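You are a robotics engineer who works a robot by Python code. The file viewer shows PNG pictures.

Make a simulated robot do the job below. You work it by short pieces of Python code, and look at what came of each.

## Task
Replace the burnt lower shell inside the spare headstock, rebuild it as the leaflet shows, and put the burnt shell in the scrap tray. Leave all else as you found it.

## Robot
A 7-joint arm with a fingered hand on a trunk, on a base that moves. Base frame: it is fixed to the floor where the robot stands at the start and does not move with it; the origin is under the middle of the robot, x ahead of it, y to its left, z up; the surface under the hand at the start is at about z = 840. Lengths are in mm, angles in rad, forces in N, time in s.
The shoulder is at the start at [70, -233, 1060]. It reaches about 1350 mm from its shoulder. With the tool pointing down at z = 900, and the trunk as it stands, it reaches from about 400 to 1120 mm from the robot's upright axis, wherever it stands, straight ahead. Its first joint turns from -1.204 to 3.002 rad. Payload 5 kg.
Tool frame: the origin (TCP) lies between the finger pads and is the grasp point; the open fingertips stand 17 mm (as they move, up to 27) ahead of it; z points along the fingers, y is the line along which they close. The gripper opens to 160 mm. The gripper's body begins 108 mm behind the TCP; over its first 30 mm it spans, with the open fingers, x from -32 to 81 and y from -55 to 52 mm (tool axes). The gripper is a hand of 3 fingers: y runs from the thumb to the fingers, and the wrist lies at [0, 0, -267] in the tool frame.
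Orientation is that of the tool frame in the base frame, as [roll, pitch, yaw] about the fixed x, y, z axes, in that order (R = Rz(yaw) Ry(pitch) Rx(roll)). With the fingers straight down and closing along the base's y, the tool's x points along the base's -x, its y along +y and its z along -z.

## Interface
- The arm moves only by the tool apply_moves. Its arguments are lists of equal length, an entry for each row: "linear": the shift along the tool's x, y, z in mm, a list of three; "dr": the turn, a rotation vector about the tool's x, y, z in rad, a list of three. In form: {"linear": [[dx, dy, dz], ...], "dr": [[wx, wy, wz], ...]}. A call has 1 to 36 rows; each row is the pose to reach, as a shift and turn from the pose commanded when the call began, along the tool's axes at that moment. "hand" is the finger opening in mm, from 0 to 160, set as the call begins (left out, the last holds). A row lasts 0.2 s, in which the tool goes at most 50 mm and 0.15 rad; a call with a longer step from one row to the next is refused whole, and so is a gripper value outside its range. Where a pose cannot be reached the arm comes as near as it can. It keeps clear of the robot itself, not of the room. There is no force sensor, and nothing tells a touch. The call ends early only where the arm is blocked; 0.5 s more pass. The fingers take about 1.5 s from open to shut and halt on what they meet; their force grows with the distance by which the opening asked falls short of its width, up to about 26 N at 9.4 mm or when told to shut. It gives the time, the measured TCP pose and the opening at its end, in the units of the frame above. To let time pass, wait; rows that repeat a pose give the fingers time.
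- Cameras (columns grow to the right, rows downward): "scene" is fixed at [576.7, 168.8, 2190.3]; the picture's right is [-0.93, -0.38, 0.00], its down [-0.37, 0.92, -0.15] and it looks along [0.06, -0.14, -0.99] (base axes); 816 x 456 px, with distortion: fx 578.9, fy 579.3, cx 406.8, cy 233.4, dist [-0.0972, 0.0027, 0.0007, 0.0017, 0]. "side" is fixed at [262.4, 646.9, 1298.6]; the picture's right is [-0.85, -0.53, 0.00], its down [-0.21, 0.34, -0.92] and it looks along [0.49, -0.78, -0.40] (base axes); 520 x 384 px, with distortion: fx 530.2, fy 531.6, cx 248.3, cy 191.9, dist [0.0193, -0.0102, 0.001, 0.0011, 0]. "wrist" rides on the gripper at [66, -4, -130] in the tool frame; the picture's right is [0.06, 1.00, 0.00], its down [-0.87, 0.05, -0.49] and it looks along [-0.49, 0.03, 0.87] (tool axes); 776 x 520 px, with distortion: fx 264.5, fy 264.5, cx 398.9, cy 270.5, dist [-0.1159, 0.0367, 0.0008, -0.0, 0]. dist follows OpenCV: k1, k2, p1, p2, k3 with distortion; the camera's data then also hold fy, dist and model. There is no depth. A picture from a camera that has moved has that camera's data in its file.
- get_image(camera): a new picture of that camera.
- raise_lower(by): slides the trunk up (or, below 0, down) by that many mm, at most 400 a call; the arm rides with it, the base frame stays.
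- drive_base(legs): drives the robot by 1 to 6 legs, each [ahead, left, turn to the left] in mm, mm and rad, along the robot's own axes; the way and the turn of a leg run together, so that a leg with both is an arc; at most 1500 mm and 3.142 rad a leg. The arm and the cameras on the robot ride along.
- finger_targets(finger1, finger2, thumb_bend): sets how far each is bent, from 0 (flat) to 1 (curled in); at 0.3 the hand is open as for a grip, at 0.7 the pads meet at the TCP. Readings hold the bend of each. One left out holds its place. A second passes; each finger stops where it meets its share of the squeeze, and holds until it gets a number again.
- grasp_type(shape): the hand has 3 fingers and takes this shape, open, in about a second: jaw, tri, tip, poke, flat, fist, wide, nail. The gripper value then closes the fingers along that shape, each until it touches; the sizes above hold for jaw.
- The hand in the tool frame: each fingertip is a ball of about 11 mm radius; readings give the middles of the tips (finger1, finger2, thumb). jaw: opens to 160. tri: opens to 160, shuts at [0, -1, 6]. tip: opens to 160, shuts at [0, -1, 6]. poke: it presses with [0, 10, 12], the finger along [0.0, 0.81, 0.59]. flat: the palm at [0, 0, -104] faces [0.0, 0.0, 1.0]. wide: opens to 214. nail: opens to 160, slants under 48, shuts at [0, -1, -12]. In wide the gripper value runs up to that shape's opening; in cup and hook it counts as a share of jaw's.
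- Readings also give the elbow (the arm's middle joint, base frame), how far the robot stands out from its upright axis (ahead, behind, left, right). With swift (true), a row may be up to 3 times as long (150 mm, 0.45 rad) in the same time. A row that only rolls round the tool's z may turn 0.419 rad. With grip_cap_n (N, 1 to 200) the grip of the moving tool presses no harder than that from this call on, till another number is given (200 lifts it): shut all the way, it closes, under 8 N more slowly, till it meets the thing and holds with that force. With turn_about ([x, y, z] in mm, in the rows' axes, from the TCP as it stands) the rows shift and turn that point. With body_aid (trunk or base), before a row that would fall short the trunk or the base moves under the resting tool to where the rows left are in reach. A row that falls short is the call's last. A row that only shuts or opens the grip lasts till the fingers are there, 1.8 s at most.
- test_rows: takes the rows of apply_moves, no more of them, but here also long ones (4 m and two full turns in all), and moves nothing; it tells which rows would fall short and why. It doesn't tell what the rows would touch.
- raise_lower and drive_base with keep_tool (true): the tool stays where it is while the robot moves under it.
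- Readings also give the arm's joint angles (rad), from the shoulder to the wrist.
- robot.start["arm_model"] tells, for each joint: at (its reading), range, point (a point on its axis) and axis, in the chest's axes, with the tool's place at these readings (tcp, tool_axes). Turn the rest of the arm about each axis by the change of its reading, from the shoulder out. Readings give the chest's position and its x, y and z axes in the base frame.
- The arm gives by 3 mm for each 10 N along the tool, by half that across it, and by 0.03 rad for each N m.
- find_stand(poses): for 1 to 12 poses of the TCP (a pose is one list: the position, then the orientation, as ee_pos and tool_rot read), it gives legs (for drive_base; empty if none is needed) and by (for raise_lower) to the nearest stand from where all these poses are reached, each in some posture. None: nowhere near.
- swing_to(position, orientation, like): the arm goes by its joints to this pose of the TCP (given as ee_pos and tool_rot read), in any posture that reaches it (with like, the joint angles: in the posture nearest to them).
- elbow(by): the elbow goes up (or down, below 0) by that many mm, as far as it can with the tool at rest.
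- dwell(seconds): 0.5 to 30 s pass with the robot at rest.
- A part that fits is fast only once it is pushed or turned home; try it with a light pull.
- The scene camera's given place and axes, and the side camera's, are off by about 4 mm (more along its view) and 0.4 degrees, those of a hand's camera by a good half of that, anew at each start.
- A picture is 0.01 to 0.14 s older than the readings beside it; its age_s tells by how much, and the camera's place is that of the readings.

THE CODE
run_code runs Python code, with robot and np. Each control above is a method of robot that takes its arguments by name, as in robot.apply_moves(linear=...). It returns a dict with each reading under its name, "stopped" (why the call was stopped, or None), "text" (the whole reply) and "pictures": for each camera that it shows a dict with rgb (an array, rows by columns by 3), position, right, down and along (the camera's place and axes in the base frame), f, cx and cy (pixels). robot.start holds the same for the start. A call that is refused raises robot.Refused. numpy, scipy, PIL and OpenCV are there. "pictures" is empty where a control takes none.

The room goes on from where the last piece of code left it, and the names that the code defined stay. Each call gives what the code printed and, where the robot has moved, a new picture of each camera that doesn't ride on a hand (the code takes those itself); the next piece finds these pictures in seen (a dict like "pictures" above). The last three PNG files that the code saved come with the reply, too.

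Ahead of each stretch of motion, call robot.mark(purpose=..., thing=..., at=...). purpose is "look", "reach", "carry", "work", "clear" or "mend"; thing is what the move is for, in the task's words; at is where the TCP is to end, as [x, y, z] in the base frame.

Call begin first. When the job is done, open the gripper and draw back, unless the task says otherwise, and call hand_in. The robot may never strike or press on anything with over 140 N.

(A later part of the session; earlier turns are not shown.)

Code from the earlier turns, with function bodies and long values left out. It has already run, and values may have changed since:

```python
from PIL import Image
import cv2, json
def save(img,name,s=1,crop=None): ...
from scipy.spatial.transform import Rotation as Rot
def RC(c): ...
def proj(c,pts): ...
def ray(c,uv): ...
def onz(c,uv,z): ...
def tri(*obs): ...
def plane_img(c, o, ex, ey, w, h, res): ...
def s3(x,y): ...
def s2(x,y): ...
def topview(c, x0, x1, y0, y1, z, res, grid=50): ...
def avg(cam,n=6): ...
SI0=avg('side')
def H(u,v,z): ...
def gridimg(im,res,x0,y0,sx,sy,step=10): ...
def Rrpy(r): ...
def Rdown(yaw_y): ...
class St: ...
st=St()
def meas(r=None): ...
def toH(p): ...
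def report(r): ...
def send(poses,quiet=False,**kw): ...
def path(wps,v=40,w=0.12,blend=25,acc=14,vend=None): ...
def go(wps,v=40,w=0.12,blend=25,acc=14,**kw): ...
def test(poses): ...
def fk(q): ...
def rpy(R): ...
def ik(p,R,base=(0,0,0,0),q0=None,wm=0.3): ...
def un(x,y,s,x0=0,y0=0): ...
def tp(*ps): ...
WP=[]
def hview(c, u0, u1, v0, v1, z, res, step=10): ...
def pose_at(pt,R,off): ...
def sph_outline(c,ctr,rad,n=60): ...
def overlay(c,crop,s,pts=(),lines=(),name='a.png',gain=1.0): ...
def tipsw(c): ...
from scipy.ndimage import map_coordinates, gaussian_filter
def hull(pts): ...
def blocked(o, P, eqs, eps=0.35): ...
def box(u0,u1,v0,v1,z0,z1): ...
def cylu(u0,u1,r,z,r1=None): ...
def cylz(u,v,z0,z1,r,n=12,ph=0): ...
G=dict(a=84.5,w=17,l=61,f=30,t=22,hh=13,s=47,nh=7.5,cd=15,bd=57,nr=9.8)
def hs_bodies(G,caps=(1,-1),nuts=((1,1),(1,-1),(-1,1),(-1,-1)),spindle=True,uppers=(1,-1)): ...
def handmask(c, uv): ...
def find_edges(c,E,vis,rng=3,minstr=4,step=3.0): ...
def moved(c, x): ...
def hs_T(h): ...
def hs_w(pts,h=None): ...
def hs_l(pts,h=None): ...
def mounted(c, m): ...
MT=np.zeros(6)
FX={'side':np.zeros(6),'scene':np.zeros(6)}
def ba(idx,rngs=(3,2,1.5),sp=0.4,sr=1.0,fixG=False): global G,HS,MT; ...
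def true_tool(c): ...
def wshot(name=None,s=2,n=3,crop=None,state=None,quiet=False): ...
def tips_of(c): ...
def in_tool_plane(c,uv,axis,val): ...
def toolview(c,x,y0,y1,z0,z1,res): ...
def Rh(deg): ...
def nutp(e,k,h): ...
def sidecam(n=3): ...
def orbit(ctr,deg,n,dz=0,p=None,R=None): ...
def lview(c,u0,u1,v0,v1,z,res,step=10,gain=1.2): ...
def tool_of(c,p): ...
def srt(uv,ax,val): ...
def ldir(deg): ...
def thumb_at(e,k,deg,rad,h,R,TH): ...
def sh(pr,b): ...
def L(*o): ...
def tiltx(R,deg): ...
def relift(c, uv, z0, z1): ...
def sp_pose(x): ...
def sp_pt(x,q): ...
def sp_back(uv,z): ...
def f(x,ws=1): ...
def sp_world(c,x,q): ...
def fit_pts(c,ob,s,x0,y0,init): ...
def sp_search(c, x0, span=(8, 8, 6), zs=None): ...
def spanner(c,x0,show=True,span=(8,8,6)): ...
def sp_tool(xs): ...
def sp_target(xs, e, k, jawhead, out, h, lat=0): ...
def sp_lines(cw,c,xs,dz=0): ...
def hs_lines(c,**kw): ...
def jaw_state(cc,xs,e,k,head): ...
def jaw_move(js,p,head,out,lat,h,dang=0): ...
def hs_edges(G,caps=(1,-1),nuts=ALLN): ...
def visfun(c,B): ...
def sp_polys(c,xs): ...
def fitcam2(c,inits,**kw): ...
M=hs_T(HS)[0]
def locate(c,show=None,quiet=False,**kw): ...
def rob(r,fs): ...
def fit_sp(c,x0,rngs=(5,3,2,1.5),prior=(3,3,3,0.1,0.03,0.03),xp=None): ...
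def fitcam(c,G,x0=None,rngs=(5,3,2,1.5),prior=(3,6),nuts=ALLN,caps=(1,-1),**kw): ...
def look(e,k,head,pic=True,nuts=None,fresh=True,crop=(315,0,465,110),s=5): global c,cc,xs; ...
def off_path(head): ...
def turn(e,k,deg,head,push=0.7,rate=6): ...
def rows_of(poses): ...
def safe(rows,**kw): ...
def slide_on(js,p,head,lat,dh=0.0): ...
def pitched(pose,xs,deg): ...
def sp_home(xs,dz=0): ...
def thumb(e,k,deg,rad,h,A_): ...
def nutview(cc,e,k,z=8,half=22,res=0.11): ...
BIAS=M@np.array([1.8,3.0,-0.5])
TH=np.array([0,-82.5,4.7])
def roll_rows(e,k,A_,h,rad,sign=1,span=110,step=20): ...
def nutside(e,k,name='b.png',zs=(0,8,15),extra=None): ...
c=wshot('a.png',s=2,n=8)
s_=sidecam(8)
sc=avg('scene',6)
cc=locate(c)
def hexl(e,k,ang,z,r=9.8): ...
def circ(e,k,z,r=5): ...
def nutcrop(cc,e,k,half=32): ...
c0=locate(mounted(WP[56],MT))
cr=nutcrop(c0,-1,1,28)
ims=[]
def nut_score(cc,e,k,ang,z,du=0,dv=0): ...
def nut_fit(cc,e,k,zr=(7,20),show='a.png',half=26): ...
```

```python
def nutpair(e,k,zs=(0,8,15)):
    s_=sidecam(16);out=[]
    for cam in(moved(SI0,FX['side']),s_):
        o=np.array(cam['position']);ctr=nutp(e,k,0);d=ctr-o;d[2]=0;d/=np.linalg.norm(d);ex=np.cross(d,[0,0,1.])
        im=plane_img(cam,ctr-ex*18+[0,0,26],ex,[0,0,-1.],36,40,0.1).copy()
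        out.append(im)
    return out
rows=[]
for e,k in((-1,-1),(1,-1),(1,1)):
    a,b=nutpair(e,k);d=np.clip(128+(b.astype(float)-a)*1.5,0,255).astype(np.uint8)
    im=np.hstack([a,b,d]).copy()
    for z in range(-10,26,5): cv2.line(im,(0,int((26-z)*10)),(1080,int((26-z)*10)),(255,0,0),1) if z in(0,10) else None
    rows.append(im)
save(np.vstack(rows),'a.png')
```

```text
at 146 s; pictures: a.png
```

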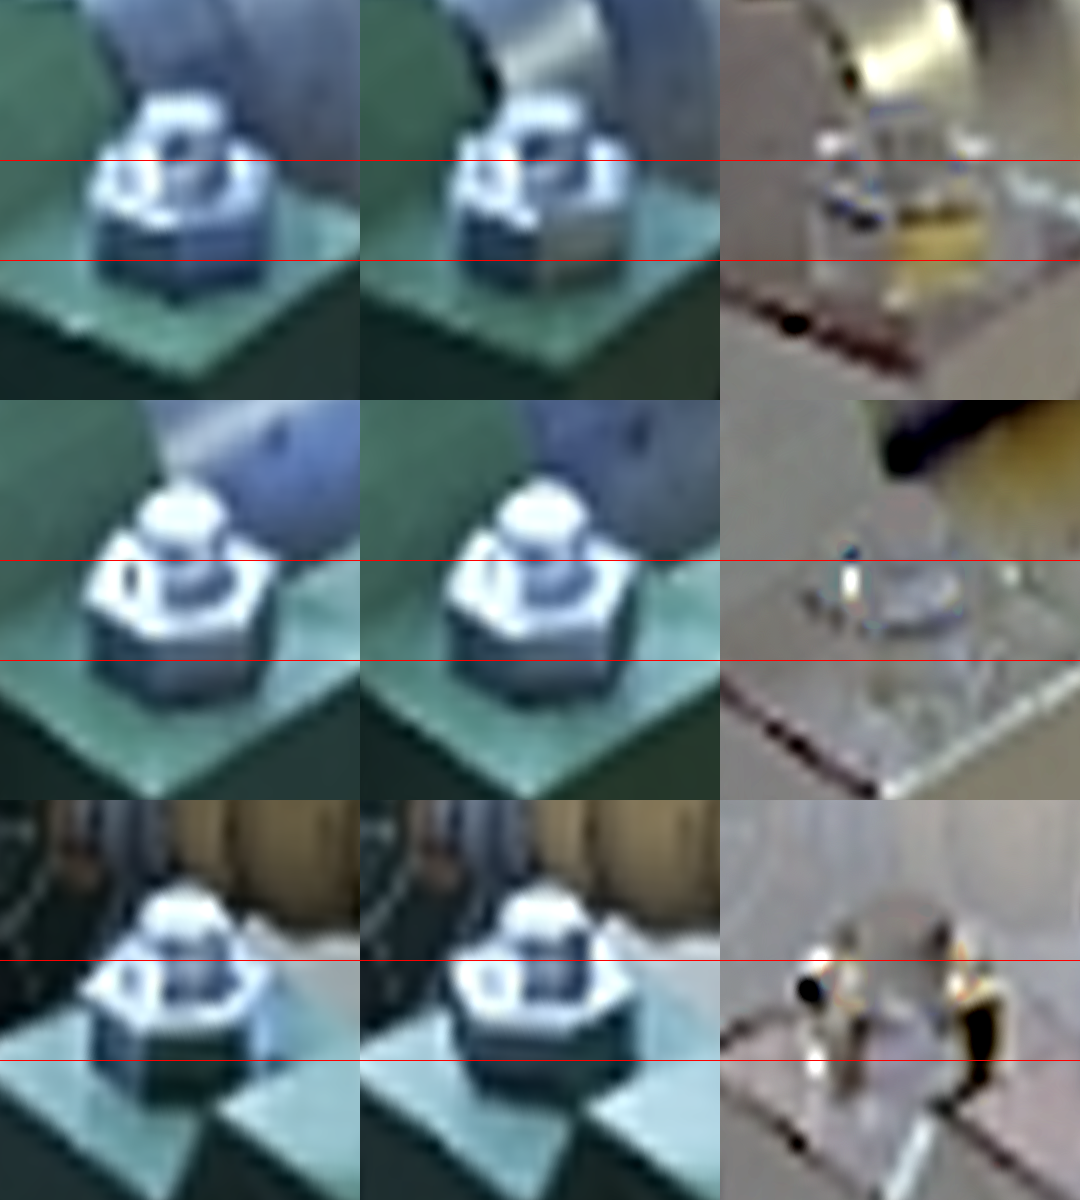

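```python
def thumb_uv(e,k,du,dv,h,A_):
    R=Rh(A_);return nutp(e,k,h)+M[:,0]*du+M[:,1]*dv-R@TH-BIAS,R
def hop_rows(e,k,A_,h,sign=1,span=116,top=17):
    o=270 if k>0 else 90
    a0,a1=o-sign*span,o+sign*span
    p1=ldir(a1-sign*6)*22;p0=ldir(a0+sign*4)*22;R=Rh(A_);b=nutp(e,k,h)-R@TH-BIAS
    return [(b+p1+[0,0,top*0.85],R),(b+(p0+p1)/2+[0,0,top+2],R),(b+p0*1.1+[0,0,top*0.85],R),(b+p0*1.18+[0,0,2],R)]
def pass_rows(e,k,A_,h,rad,sign=1,span=116,step=20):
    o=270 if k>0 else 90
    a0,a1=o-sign*span,o+sign*span;n=int(np.ceil(2*span/step))
    return [thumb(e,k,a,rad,h,A_) for a in np.linspace(a0+sign*2,a1,n+1)]+[thumb(e,k,a1-sign*4,26,h+1,A_)]
rows=hop_rows(-1,1,90,13)
for p,R in rows: print(hs_l(p+R@TH+BIAS)-hs_l(nutp(-1,1,0)))
robot.mark(purpose='work',thing='far chuck-side cap nut',at=list(map(float,rows[-1][0])))
safe(rows)
c=wshot();cc=locate(c)
print(hs_l(tipsw(cc)[2])-hs_l(nutp(-1,1,0)))
a,b=nutpair(-1,1);d=np.clip(128+(b.astype(float)-a)*1.5,0,255).astype(np.uint8)
im=np.hstack([a,b,d]).copy()
for z in(0,10): cv2.line(im,(0,int((26-z)*10)),(1080,int((26-z)*10)),(255,0,0),1)
save(im,'b.png')
print(nut_fit(cc,-1,1))
```

```text
[20.67 -7.52 27.45]
[ 0.14 -7.88 32.  ]
[-22.44  -9.07  27.45]
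[-24.07  -9.72  15.  ]
t 147.0 pos [535.5 -10.8 953.6] H [-109.48  -49.18  953.6 ] err [ 1.14 -0.03 -1.65] rot err [-1.8  1.   2.2] open 139.4 stop None
   tips [[15.1, 79.8, 6.9], [-15.2, 80.5, 6.9], [0.4, -82.4, 5.2]] q [1.906, 0.866, -2.117, 2.33, -1.22, -0.04, 0.042]
pic 59 tcp local [-110.05  -45.4    19.05] off cmd [ 0.72  1.82 -1.15] rot [-1.3  2.   0. ]
  fit: tcp shift [0.57 0.48 0.68] rot [ 1.04  0.77 -1.48] n 174 md 0.34
[-25.1  -10.54  14.31]
(np.float64(36.1), np.float64(15.32), np.float64(17.2))
at 147 s; pictures: scene, side, b.png, a.png
```

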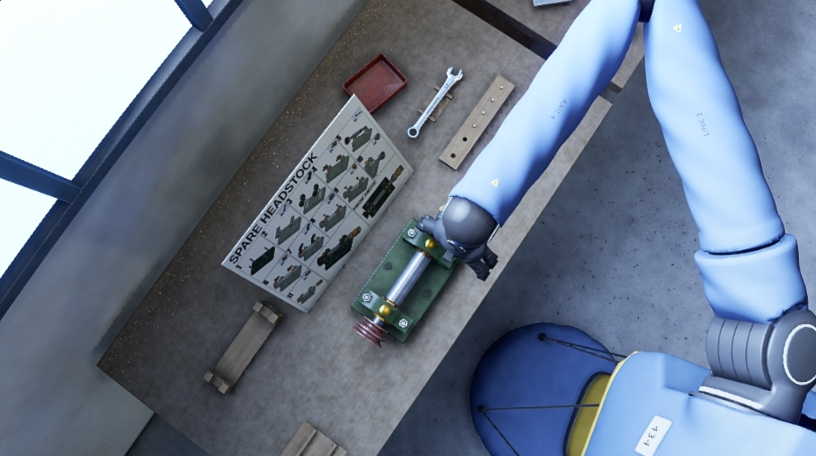

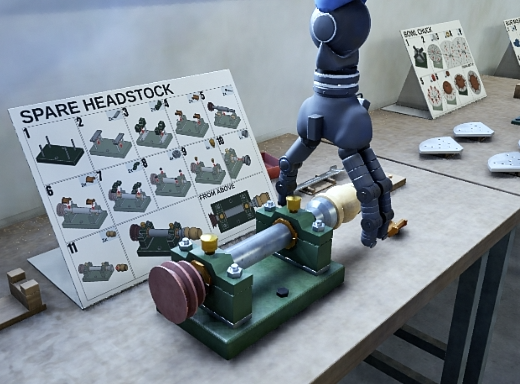

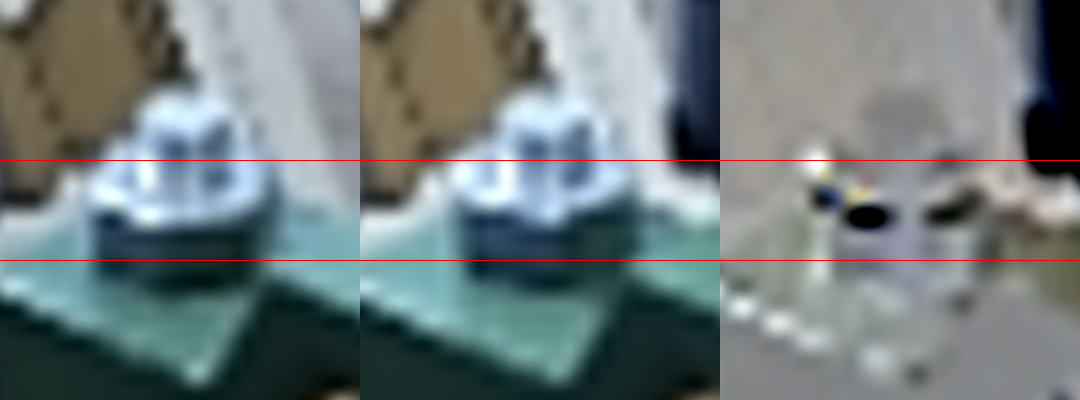

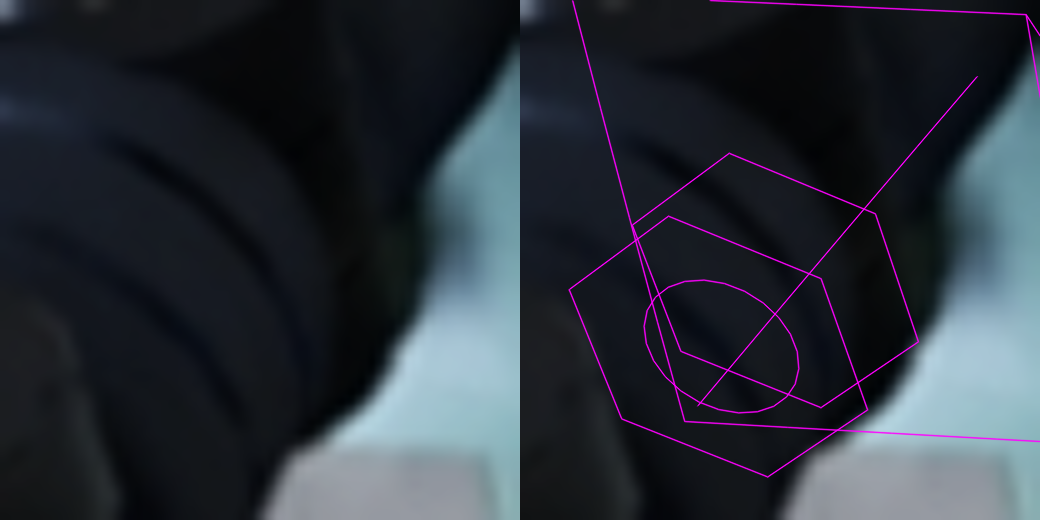

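```python
rows=pass_rows(-1,1,90,13,14.5)+hop_rows(-1,1,90,13)+pass_rows(-1,1,90,13.5,14.5)
print(len(rows))
robot.mark(purpose='work',thing='far chuck-side cap nut',at=list(map(float,rows[-1][0])))
safe(rows)
c=wshot(n=8);cc=locate(c)
print(hs_l(tipsw(cc)[2])-hs_l(nutp(-1,1,0)))
print(nut_fit(cc,-1,1))
```

```text
32
t 153.8 pos [545.9  36.9 954.4] H [-60.66 -49.45 954.4 ] err [ 1.21  0.61 -0.35] rot err [-3.9 -3.8  1.2] open 139.2 stop None
   tips [[15.1, 79.8, 6.9], [-15.2, 80.5, 6.9], [-0.3, -77.9, 6.1]] q [1.869, 0.764, -2.075, 2.307, -1.216, -0.044, 0.126]
pic 60 tcp local [-62.14 -45.43  19.42] off cmd [ 0.46  1.81 -0.28] rot [-3.  -6.1  1.7]
  fit: tcp shift [0.71 0.7  0.22] rot [-0.79 -0.13 -5.13] n 252 md 0.3
[ 23.49 -14.8   14.08]
(np.float64(22.6), np.float64(8.5), np.float64(38.8))
at 154 s; pictures: scene, side, a.png
```

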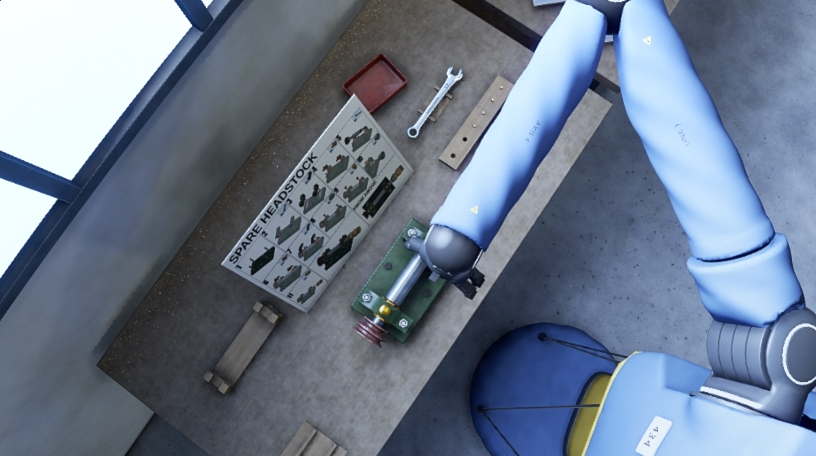

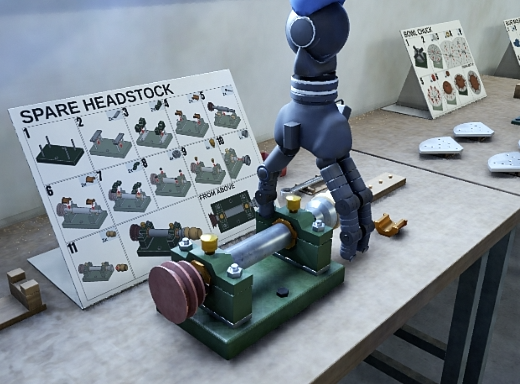

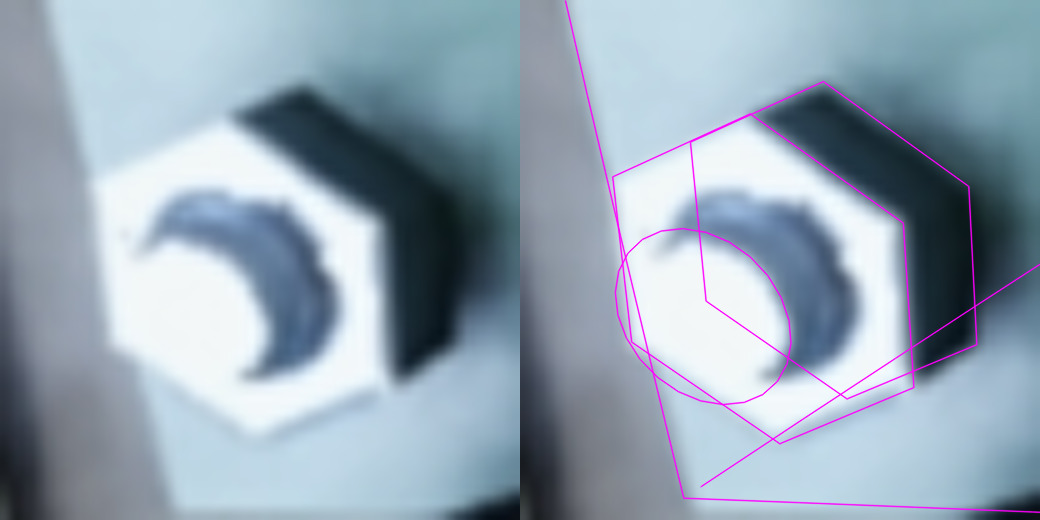

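```python
tw=tipsw(cc)[2]
overlay(cc,(170,150,340,320),6,lines=[sph_outline(cc,tw,12)]+hs_lines(cc,nuts=()),name='a.png',gain=2.2)
s_=sidecam(12)
overlay(s_,(230,150,330,250),10,lines=[sph_outline(s_,tw,12)],name='b.png',gain=1.8)
r=robot.get_image(camera='side');print({k:v for k,v in r.items() if k in('fingertips','bend','opening','t')})
for p,R,r in st.log[-8:]: print(r['t'],r['opening'],r['bend'],r['fingertips'])
```

```text
{}
134.6 5.6 [0.73, 0.73, 0.58] [[15.3, 13.8, -10.3], [-15.0, 14.1, -10.7], [-0.6, -17.3, -12.5]]
135.7 5.6 [0.73, 0.73, 0.58] [[15.3, 13.8, -10.3], [-15.0, 14.1, -10.7], [-0.6, -17.3, -12.5]]
137.2 32.0 [0.67, 0.67, 0.52] [[14.6, 25.7, -12.3], [-14.8, 25.7, -12.4], [0.5, -29.2, -13.1]]
138.4 31.9 [0.67, 0.67, 0.52] [[14.9, 27.0, -11.6], [-14.8, 25.7, -12.4], [0.5, -29.2, -13.1]]
141.5 140.0 [0.35, 0.35, 0.35] [[15.1, 79.8, 6.9], [-15.2, 80.5, 6.9], [-0.3, -83.1, 4.9]]
145.7 139.1 [0.35, 0.35, 0.36] [[15.1, 79.8, 6.9], [-15.2, 80.5, 6.9], [0.1, -78.4, 5.9]]
147.0 139.4 [0.35, 0.35, 0.35] [[15.1, 79.8, 6.9], [-15.2, 80.5, 6.9], [0.4, -82.4, 5.2]]
153.8 139.2 [0.35, 0.35, 0.36] [[15.1, 79.8, 6.9], [-15.2, 80.5, 6.9], [-0.3, -77.9, 6.1]]
at 154 s; pictures: a.png, b.png
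```

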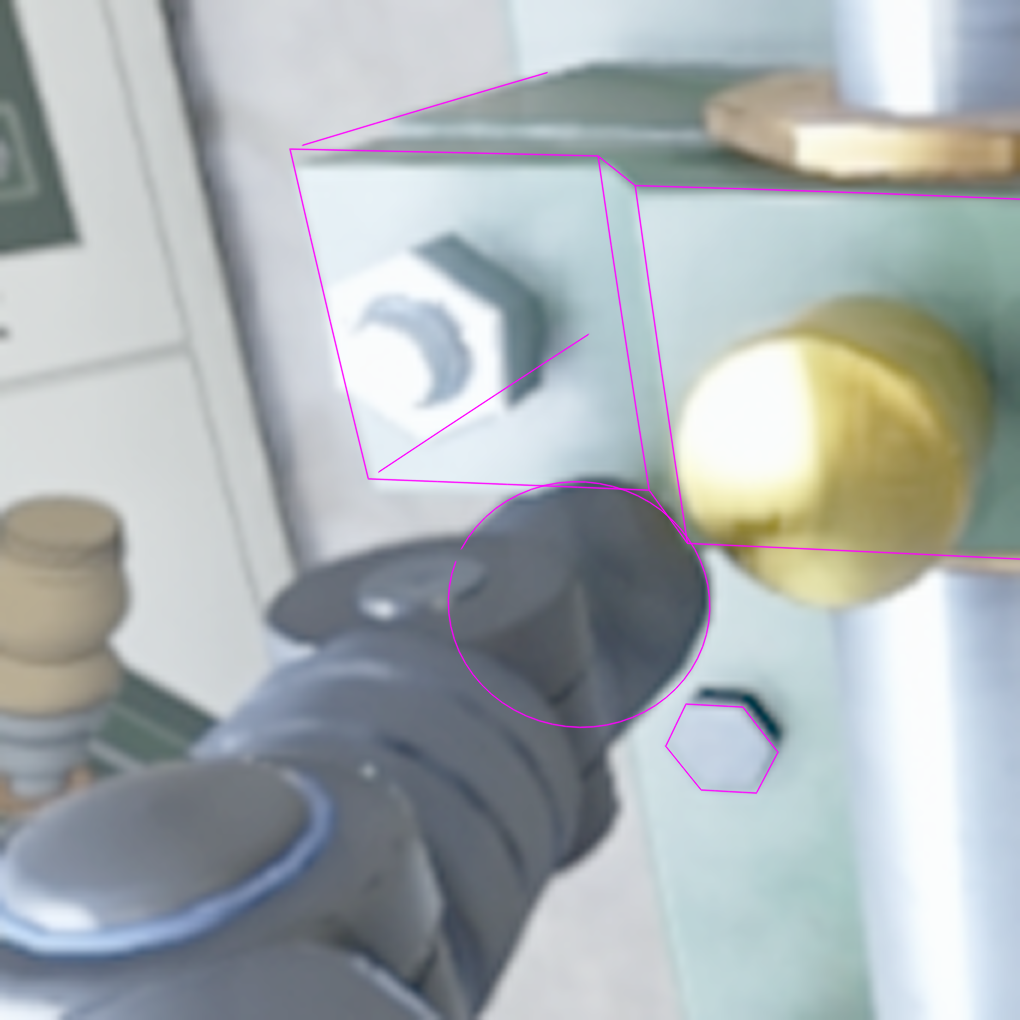

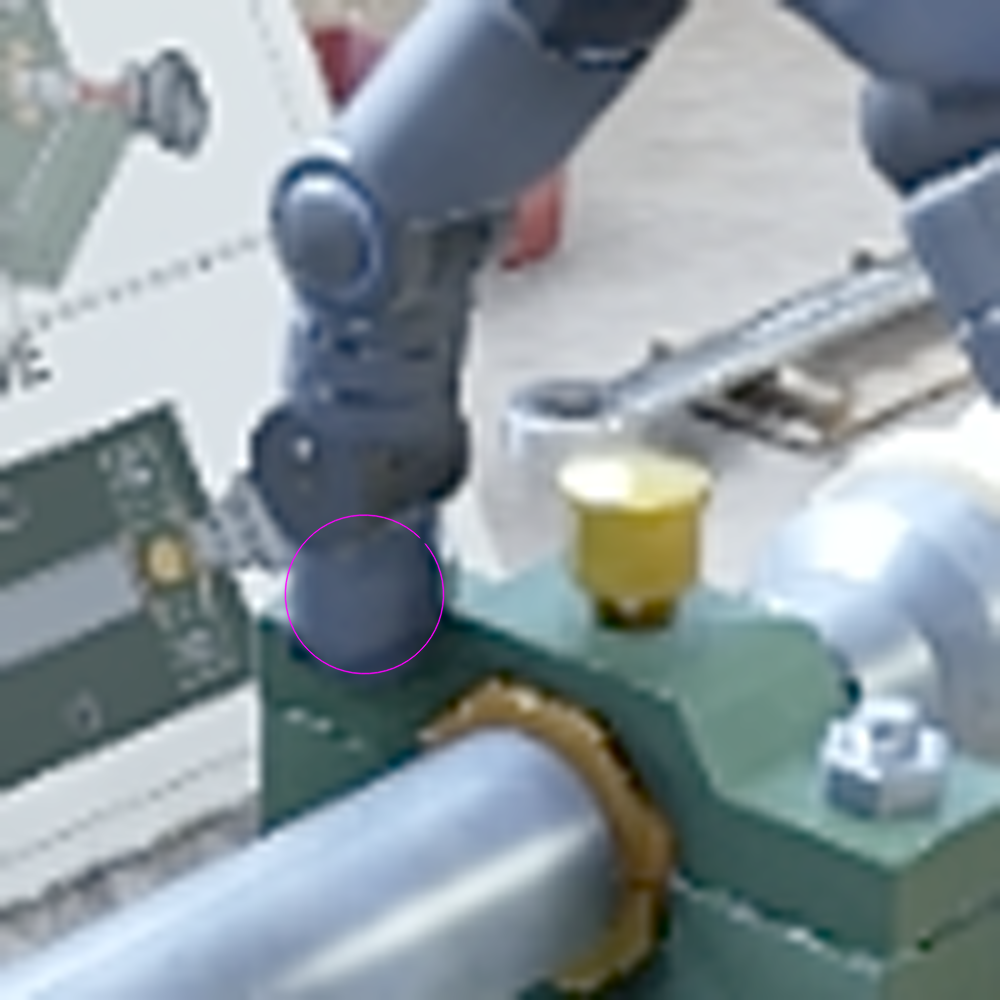

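```python
c58=locate(mounted(WP[58],MT));c60=locate(mounted(WP[60],MT))
def fine(cc,e,k):
    from scipy.optimize import minimize
    a,z,_=nut_fit(cc,e,k,show=None)
    r=minimize(lambda x:-nut_score(cc,e,k,x[0],8.4,x[1],x[2]),[a+30,0,0],method='Nelder-Mead',options=dict(initial_simplex=np.array([[a+30,0,0],[a+33,0,0],[a+30,.5,0],[a+30,0,.5]])))
    # stud top: arc facing the camera
    d=hs_l(cc['position'])[:2]-hs_l(nutp(e,k,0))[:2];hd=np.degrees(np.arctan2(-d[1],d[0]))
    def sc(x):
        s=0
        for t in np.arange(hd-75,hd+76,7.5):
            P=nutp(e,k,15)+M[:,0]*x[0]+M[:,1]*x[1]+ldir(t)*x[2];uv,uv2=proj(cc,[P,P+ldir(t)*0.1]);n=(uv2-uv)/np.linalg.norm(uv2-uv)
            s+=sum(map_coordinates(cc['gx'][j],[[uv[1]],[uv[0]]],order=3)[0]*n[0]+map_coordinates(cc['gy'][j],[[uv[1]],[uv[0]]],order=3)[0]*n[1] for j in range(3))
        return s
    r2=minimize(lambda x:sc([x[0],x[1],4.7]),[0,0.3],method='Nelder-Mead',options=dict(initial_simplex=np.array([[0,.3],[.4,.3],[0,.7]])))
    print('hex',np.round(r.x,2),'stud',np.round(r2.x,2),'diff',np.round(r.x[1:]-r2.x,2),'view',np.round(-d/(hs_l(cc['position'])[2]-8),2))
fine(c58,-1,1);fine(c60,-1,1)
A_=nutview(c58,-1,1,8.4,18,0.06);B_=nutview(c60,-1,1,8.4,18,0.06)
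save(np.hstack([A_,B_,np.clip(128+(B_.astype(float)-A_)*1.5,0,255).astype(np.uint8)]),'a.png')
```

```text
fit: tcp shift [0.96 0.01 1.53] rot [-1.49 -0.01 -4.09] n 281 md 0.36
  fit: tcp shift [0.71 0.7  0.22] rot [-0.79 -0.13 -5.13] n 252 md 0.3
hex [49.6  -0.3   0.09] stud [0.07 0.2 ] diff [-0.37 -0.11] view [0.29 0.6 ]
hex [51.62 -0.16  0.23] stud [ 0.06 -0.06] diff [-0.22  0.29] view [0.32 0.62]
at 154 s; pictures: a.png
```

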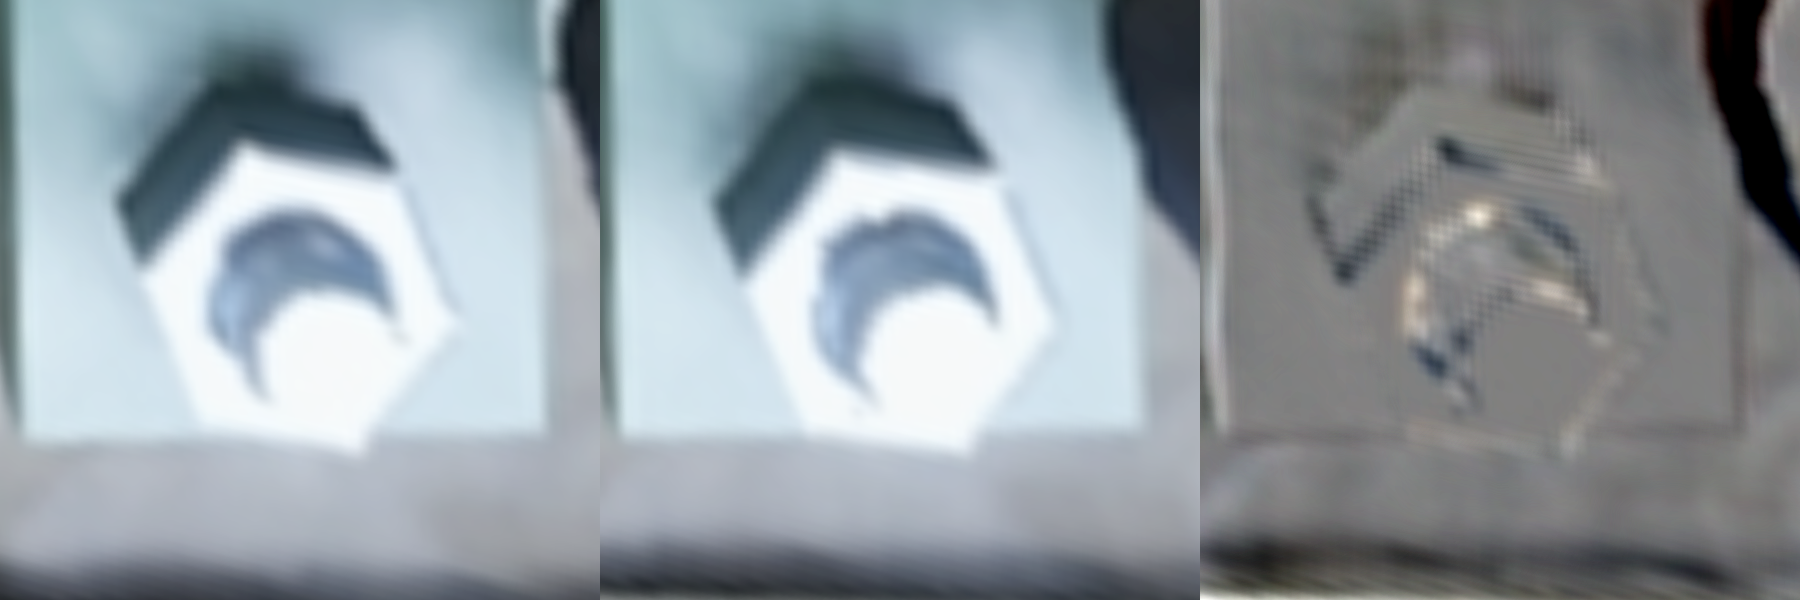

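```python
def pass2(e,k,A_,h,sign=1,span=116,step=21,N=12,T=3,Ku=1.1,Kv=2.0,r0=19.5):
    o=270 if k>0 else 90
    a0,a1=o-sign*span,o+sign*span;n=int(np.ceil(2*span/step));R=Rh(A_);b=nutp(e,k,h)-R@TH-BIAS;rows=[]
    for i,a in enumerate(np.linspace(a0,a1,n+1)):
        r_=ldir(a);t_=ldir(a+sign*90);F=-N*r_+T*t_*(i>0)
        rows.append((b+r0*r_+R[:,0]*(F@R[:,0])/Ku+R[:,1]*(F@R[:,1])/Kv,R))
    rows.append((b+ldir(a1-sign*6)*26+[0,0,1],R))
    return rows
one=hop_rows(-1,1,90,12.8)+pass2(-1,1,90,12.8)
for p,R in one: print(np.round(hs_l(p+R@TH+BIAS)-hs_l(nutp(-1,1,0)),1),end=' ')
rows=one+one;print(len(rows))
robot.mark(purpose='work',thing='far chuck-side cap nut',at=list(map(float,rows[-1][0])))
safe(rows)
c=wshot(n=8);cc=locate(c)
print(hs_l(tipsw(cc)[2])-hs_l(nutp(-1,1,0)))
print(nut_fit(cc,-1,1));fine(cc,-1,1)
```

```text
[20.7 -7.5 27.2] [ 0.1 -7.9 31.8] [-22.4  -9.1  27.2] [-24.1  -9.7  14.8] [-7.7 -5.9 12.8] [-8.8 -0.1 12.8] [-7.8  4.4 12.8] [-5.8  8.4 12.8] [-3.2 11.5 12.8] [-0.3 13.2 12.8] [ 2.7 13.5 12.8] [ 5.4 12.2 12.8] [ 7.5  9.6 12.8] [ 8.7  5.9 12.8] [ 9.   1.5 12.8] [ 8.2 -3.1 12.8] [ 6.5 -7.3 12.8] [24.4 -8.9 13.8] 36
t 161.5 pos [546.9  36.1 952.9] H [-61.22 -48.3  952.9 ] err [ 1.31 -0.32 -1.15] rot err [-2.8 -8.2  5.2] open 138.4 stop None
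   tips [[15.1, 79.8, 6.9], [-15.2, 80.5, 6.9], [0.4, -75.2, 6.0]] q [1.874, 0.763, -2.079, 2.307, -1.213, -0.044, 0.12]
pic 61 tcp local [-60.9  -44.17  20.85] off cmd [1.37 2.22 1.85] rot [-3.1 -9.2  6.3]
  fit: tcp shift [-0.48  1.61 -0.49] rot [-1.59 -0.66 -2.36] n 249 md 0.34
[ 23.4  -15.31  15.16]
(np.float64(28.5), np.float64(10.36), np.float64(37.8))
hex [57.33  0.27  1.3 ] stud [0.07 0.69] diff [0.21 0.61] view [0.31 0.6 ]
at 161 s; pictures: scene, side, a.png
```

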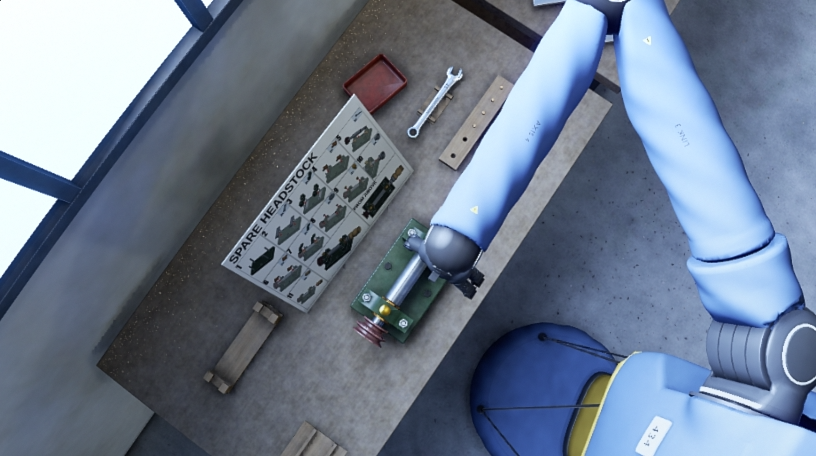

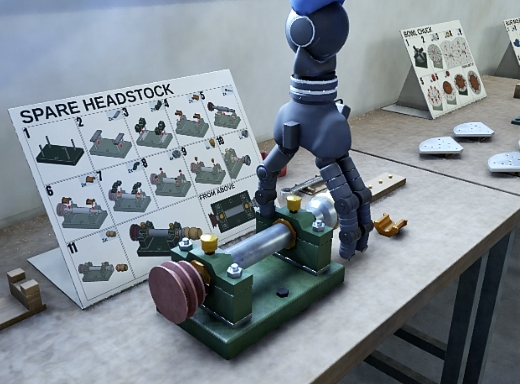

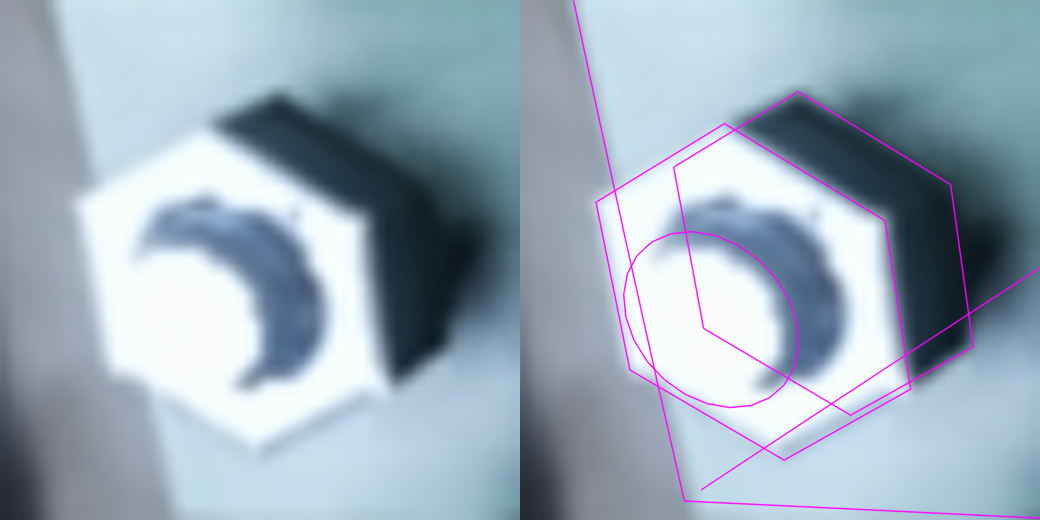

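```python
def tipnow(i=2):
    r=st.last;R=Rot.from_euler('xyz',r['tool_rot']).as_matrix();return np.array(r['ee_pos'])+R@np.array(r['fingertips'][i])
def polar(p,e,k):
    d=hs_l(p)-hs_l(nutp(e,k,0));return np.round([np.degrees(np.arctan2(-d[1],d[0]))%360,np.hypot(d[0],d[1]),d[2]],1)
hop=hop_rows(-1,1,90,12.8,span=100)
ps=pass2(-1,1,90,11.0,span=100,step=20,N=12,T=3)
robot.mark(purpose='work',thing='far chuck-side cap nut',at=list(map(float,ps[-1][0])))
segs=[hop+ps[:2],ps[2:4],ps[4:6],ps[6:8],ps[8:10],ps[10:]]
ims=[];EXP=[]
for sg in segs:
    r=safe(sg,quiet=True)
    c=wshot(n=4,quiet=True);cc=locate(c,quiet=True)
    Rm=Rot.from_euler('xyz',r['tool_rot']).as_matrix()
    print('cmd',polar(st.p+st.R@TH+BIAS,-1,1),'act',polar(tipsw(cc)[2],-1,1),'thumb',r['fingertips'][2],'rot',np.round(Rot.from_matrix(st.R.T@cc['R']).as_rotvec()*1000))
    a,b=nutpair(-1,1)
    w_=nutview(cc,-1,1,9.5,20,0.1);w_=(255*(w_/255.)**0.7).astype(np.uint8)
    ims.append(np.vstack([cv2.resize(w_,(300,300)),cv2.resize(b,(300,333))]))
save(np.hstack(ims),'b.png')
print(nut_fit(cc,-1,1));fine(cc,-1,1)
```

```text
cmd [205.6   8.9  11. ] act [175.1  21.9  10.5] thumb [0.1, -79.8, 6.6] rot [ 9. 15. 60.]
cmd [253.1  11.8  11. ] act [187.9  20.6   9.5] thumb [-0.4, -77.6, 5.8] rot [ 6. 18. 83.]
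cmd [281.4  13.8  11. ] act [282.1  20.8  12.4] thumb [-0.4, -88.9, 2.6] rot [ 3.  4. 11.]
cmd [309.1  12.1  11. ] act [296.3  17.4  12.4] thumb [-0.4, -86.4, 4.1] rot [ 5. -1.  1.]
cmd [354.5   9.   11. ] act [19.6 17.2 15. ] thumb [0.1, -76.9, 6.3] rot [ 17.  -5. -29.]
cmd [ 4. 26. 12.] act [ 2.5 24.8 14.4] thumb [-0.3, -84.0, 4.1] rot [8. 2. 1.]
(np.float64(47.6), np.float64(9.55), np.float64(46.4))
hex [77.18  0.22  0.7 ] stud [-0.17 -0.15] diff [0.39 0.85] view [0.31 0.58]
at 168 s; pictures: scene, side, b.png, a.png
```

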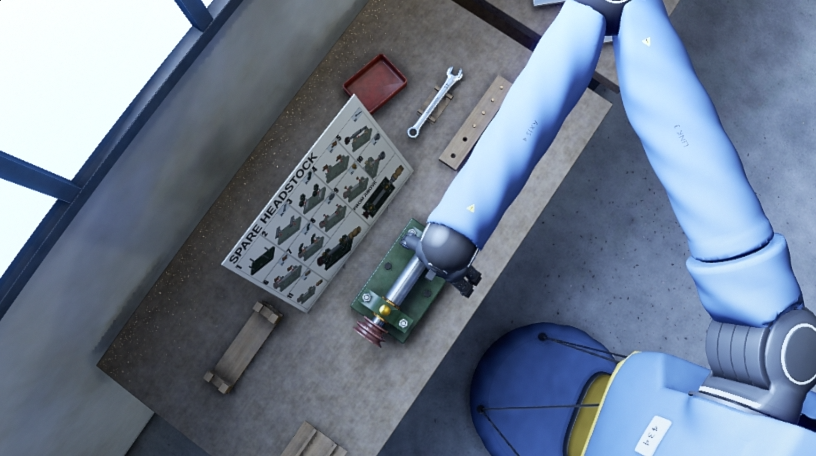

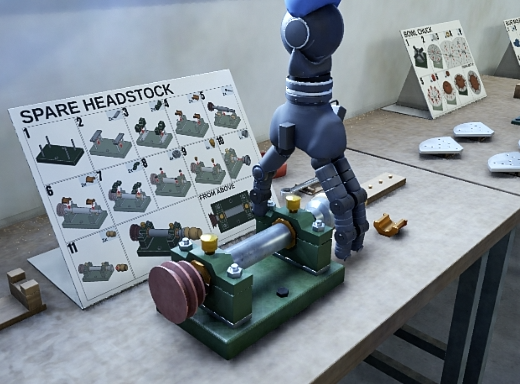

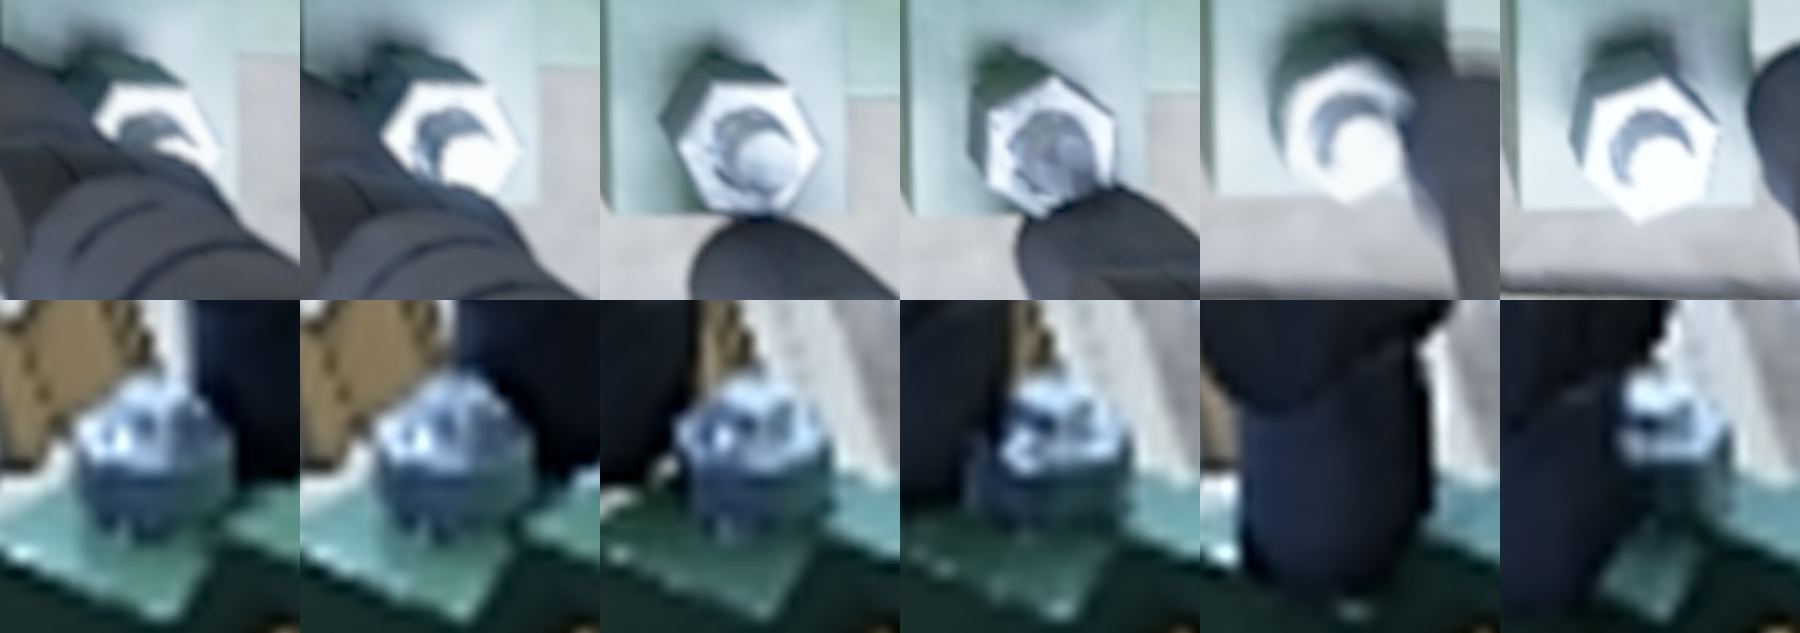

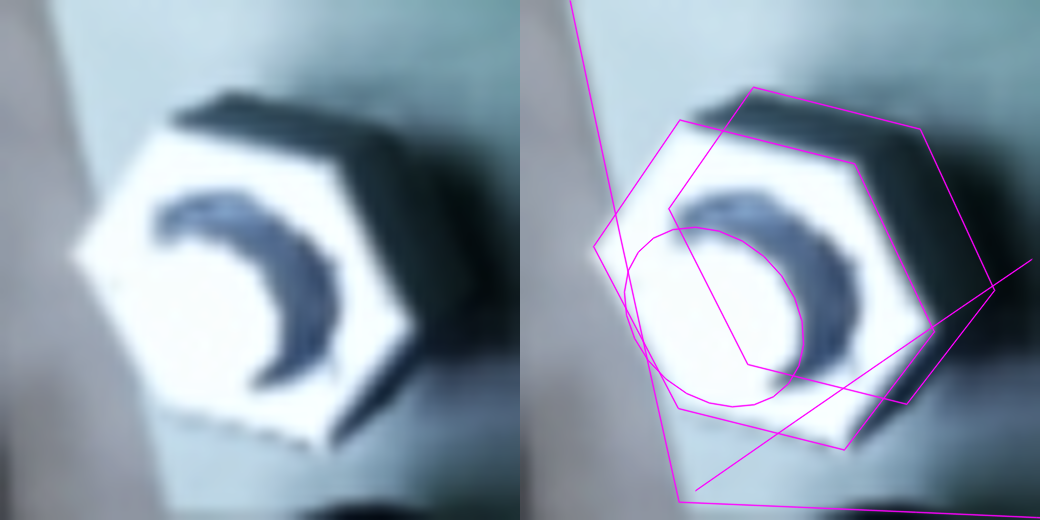

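```python
for (p,R,r),i in zip(st.log[-6:],range(len(WP)-6,len(WP))):
    Rm=Rot.from_euler('xyz',r['tool_rot']).as_matrix()
    print(r['t'],r['opening'],r['bend'],r['fingertips'][2],'err tool',np.round(R.T@(np.array(r['ee_pos'])-p),1),'rot',np.round(Rot.from_matrix(R.T@Rm).as_rotvec()*1000),'true',np.round(R.T@(WP[i]['tcp']-p),1),np.round(Rot.from_matrix(R.T@WP[i]['R']).as_rotvec()*1000),r['joint angles'])
print()
seenop=set()
for p,R,r in st.log:
    key=(r['shape'],round(r['opening']/3))
    if key in seenop: continue
    seenop.add(key);print(r['t'],r['shape'],r['opening'],r['bend'],r['fingertips'])
save(WP[-3]['rgb'],'a.png',4,(190,150,400,350));save(WP[-4]['rgb'],'b.png',4,(190,150,400,350))
```

```text
163.2 139.9 [0.35, 0.35, 0.35] [0.1, -79.8, 6.6] err tool [8.  0.5 1.5] rot [ 9. 16. 60.] true [7.1 0.  0.1] [10. 16. 59.] [1.887, 0.829, -2.103, 2.297, -1.232, -0.044, 0.108]
164.1 139.6 [0.35, 0.35, 0.35] [-0.4, -77.6, 5.8] err tool [11.4  1.6  0.9] rot [ 6. 22. 81.] true [10.9  0.5  1.7] [ 7. 21. 80.] [1.883, 0.819, -2.1, 2.276, -1.237, -0.033, 0.122]
165.0 142.5 [0.35, 0.35, 0.34] [-0.4, -88.9, 2.6] err tool [-1.5 -2.4  1.3] rot [-0.  4.  6.] true [-0.2 -2.9  0.3] [3. 1. 4.] [1.878, 0.81, -2.089, 2.265, -1.22, -0.026, 0.045]
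165.9 141.3 [0.35, 0.35, 0.34] [-0.4, -86.4, 4.1] err tool [-0.5 -4.   1.3] rot [ 5. -0. -5.] true [-0.5 -5.5  0.1] [ 5. -1. -3.] [1.885, 0.798, -2.096, 2.271, -1.208, -0.03, 0.054]
166.8 140.0 [0.35, 0.35, 0.35] [0.1, -76.9, 6.3] err tool [-6.7 -1.8 -2.2] rot [ 14.  -5. -38.] true [-5.9 -0.5 -4.4] [ 16.  -5. -38.] [1.888, 0.794, -2.091, 2.297, -1.206, -0.042, 0.049]
168.1 139.6 [0.35, 0.35, 0.35] [-0.3, -84.0, 4.1] err tool [-0.1 -0.2  0.8] rot [ 7.  3. -3.] true [-0.7 -1.8  0.2] [ 7.  1. -1.] [1.874, 0.761, -2.077, 2.292, -1.213, -0.037, 0.11]

10.8 nail 60.6 [0.57, 0.57, 0.42] [[15.2, 39.5, -2.3], [-15.5, 40.3, -2.0], [0.6, -42.2, -3.8]]
13.2 jaw 75.8 [0.54, 0.54, 0.47] [[15.0, 41.8, 5.1], [-14.9, 42.1, 5.2], [0.5, -56.2, 4.6]]
16.0 jaw 23.0 [0.64, 0.64, 0.64] [[14.5, 23.5, 7.2], [-14.7, 22.0, 7.2], [0.4, -24.4, 4.7]]
17.2 jaw 8.5 [0.72, 0.66, 0.68] [[14.8, 6.6, 4.3], [-14.8, 19.4, 6.4], [-0.3, -17.7, 4.9]]
17.9 jaw 7.3 [0.72, 0.66, 0.68] [[15.0, 5.1, 4.1], [-15.0, 18.8, 6.2], [0.0, -16.0, 5.7]]
19.1 jaw 21.1 [0.65, 0.65, 0.64] [[14.4, 19.8, 6.0], [-15.3, 21.2, 6.0], [-0.5, -22.0, 5.3]]
20.4 jaw 12.5 [0.72, 0.66, 0.66] [[15.0, 5.1, 3.4], [-15.8, 18.5, 5.9], [-0.3, -17.7, 3.7]]
25.4 jaw 26.2 [0.64, 0.64, 0.63] [[14.6, 22.2, 6.4], [-14.9, 22.3, 5.9], [0.2, -26.1, 5.1]]
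30.8 nail 24.0 [0.69, 0.7, 0.55] [[14.6, 21.9, -10.8], [-14.5, 21.7, -11.1], [0.0, -24.3, -14.4]]
34.4 jaw 127.5 [0.38, 0.38, 0.39] [[14.9, 75.5, 6.1], [-14.8, 74.5, 5.7], [0.0, -76.9, 4.6]]
36.7 jaw 130.5 [0.38, 0.38, 0.37] [[14.9, 75.5, 6.1], [-14.8, 74.5, 5.7], [-0.1, -80.2, 3.9]]
41.8 jaw 45.4 [0.59, 0.59, 0.59] [[15.4, 33.2, 5.9], [-15.2, 33.4, 6.0], [-0.5, -34.3, 4.8]]
43.2 jaw 29.1 [0.63, 0.63, 0.62] [[15.0, 25.0, 7.0], [-15.1, 24.0, 5.6], [0.1, -27.5, 4.8]]
43.9 jaw 18.5 [0.67, 0.65, 0.64] [[14.9, 17.5, 6.7], [-15.0, 21.3, 6.8], [-1.0, -25.2, 4.9]]
51.0 jaw 0.0 [0.73, 0.72, 0.71] [[15.1, 4.2, 4.0], [-15.0, 4.9, 4.9], [-0.5, -3.4, 3.4]]
52.2 jaw 38.9 [0.6, 0.6, 0.6] [[14.8, 29.5, 6.0], [-15.2, 29.6, 7.4], [-0.5, -30.9, 4.2]]
64.8 jaw 43.3 [0.6, 0.61, 0.59] [[14.9, 30.5, 6.1], [-15.0, 28.3, 5.1], [0.2, -31.2, 2.6]]
70.1 nail 30.6 [0.68, 0.68, 0.53] [[15.1, 26.2, -11.2], [-15.0, 24.9, -12.0], [0.3, -27.2, -12.0]]
74.2 nail 12.7 [0.72, 0.72, 0.57] [[14.7, 16.6, -12.5], [-14.4, 16.2, -12.5], [-0.3, -18.8, -13.5]]
77.1 nail 9.8 [0.73, 0.73, 0.58] [[14.8, 14.6, -12.4], [-15.1, 14.5, -11.7], [0.3, -19.5, -12.4]]
90.0 nail 6.5 [0.73, 0.73, 0.58] [[15.3, 13.7, -10.8], [-15.2, 14.0, -10.8], [-0.2, -17.3, -12.6]]
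137.2 nail 32.0 [0.67, 0.67, 0.52] [[14.6, 25.7, -12.3], [-14.8, 25.7, -12.4], [0.5, -29.2, -13.1]]
141.5 nail 140.0 [0.35, 0.35, 0.35] [[15.1, 79.8, 6.9], [-15.2, 80.5, 6.9], [-0.3, -83.1, 4.9]]
145.7 nail 139.1 [0.35, 0.35, 0.36] [[15.1, 79.8, 6.9], [-15.2, 80.5, 6.9], [0.1, -78.4, 5.9]]
165.0 nail 142.5 [0.35, 0.35, 0.34] [[15.1, 79.8, 6.9], [-15.2, 80.5, 6.9], [-0.4, -88.9, 2.6]]
at 168 s; pictures: a.png, b.png
```

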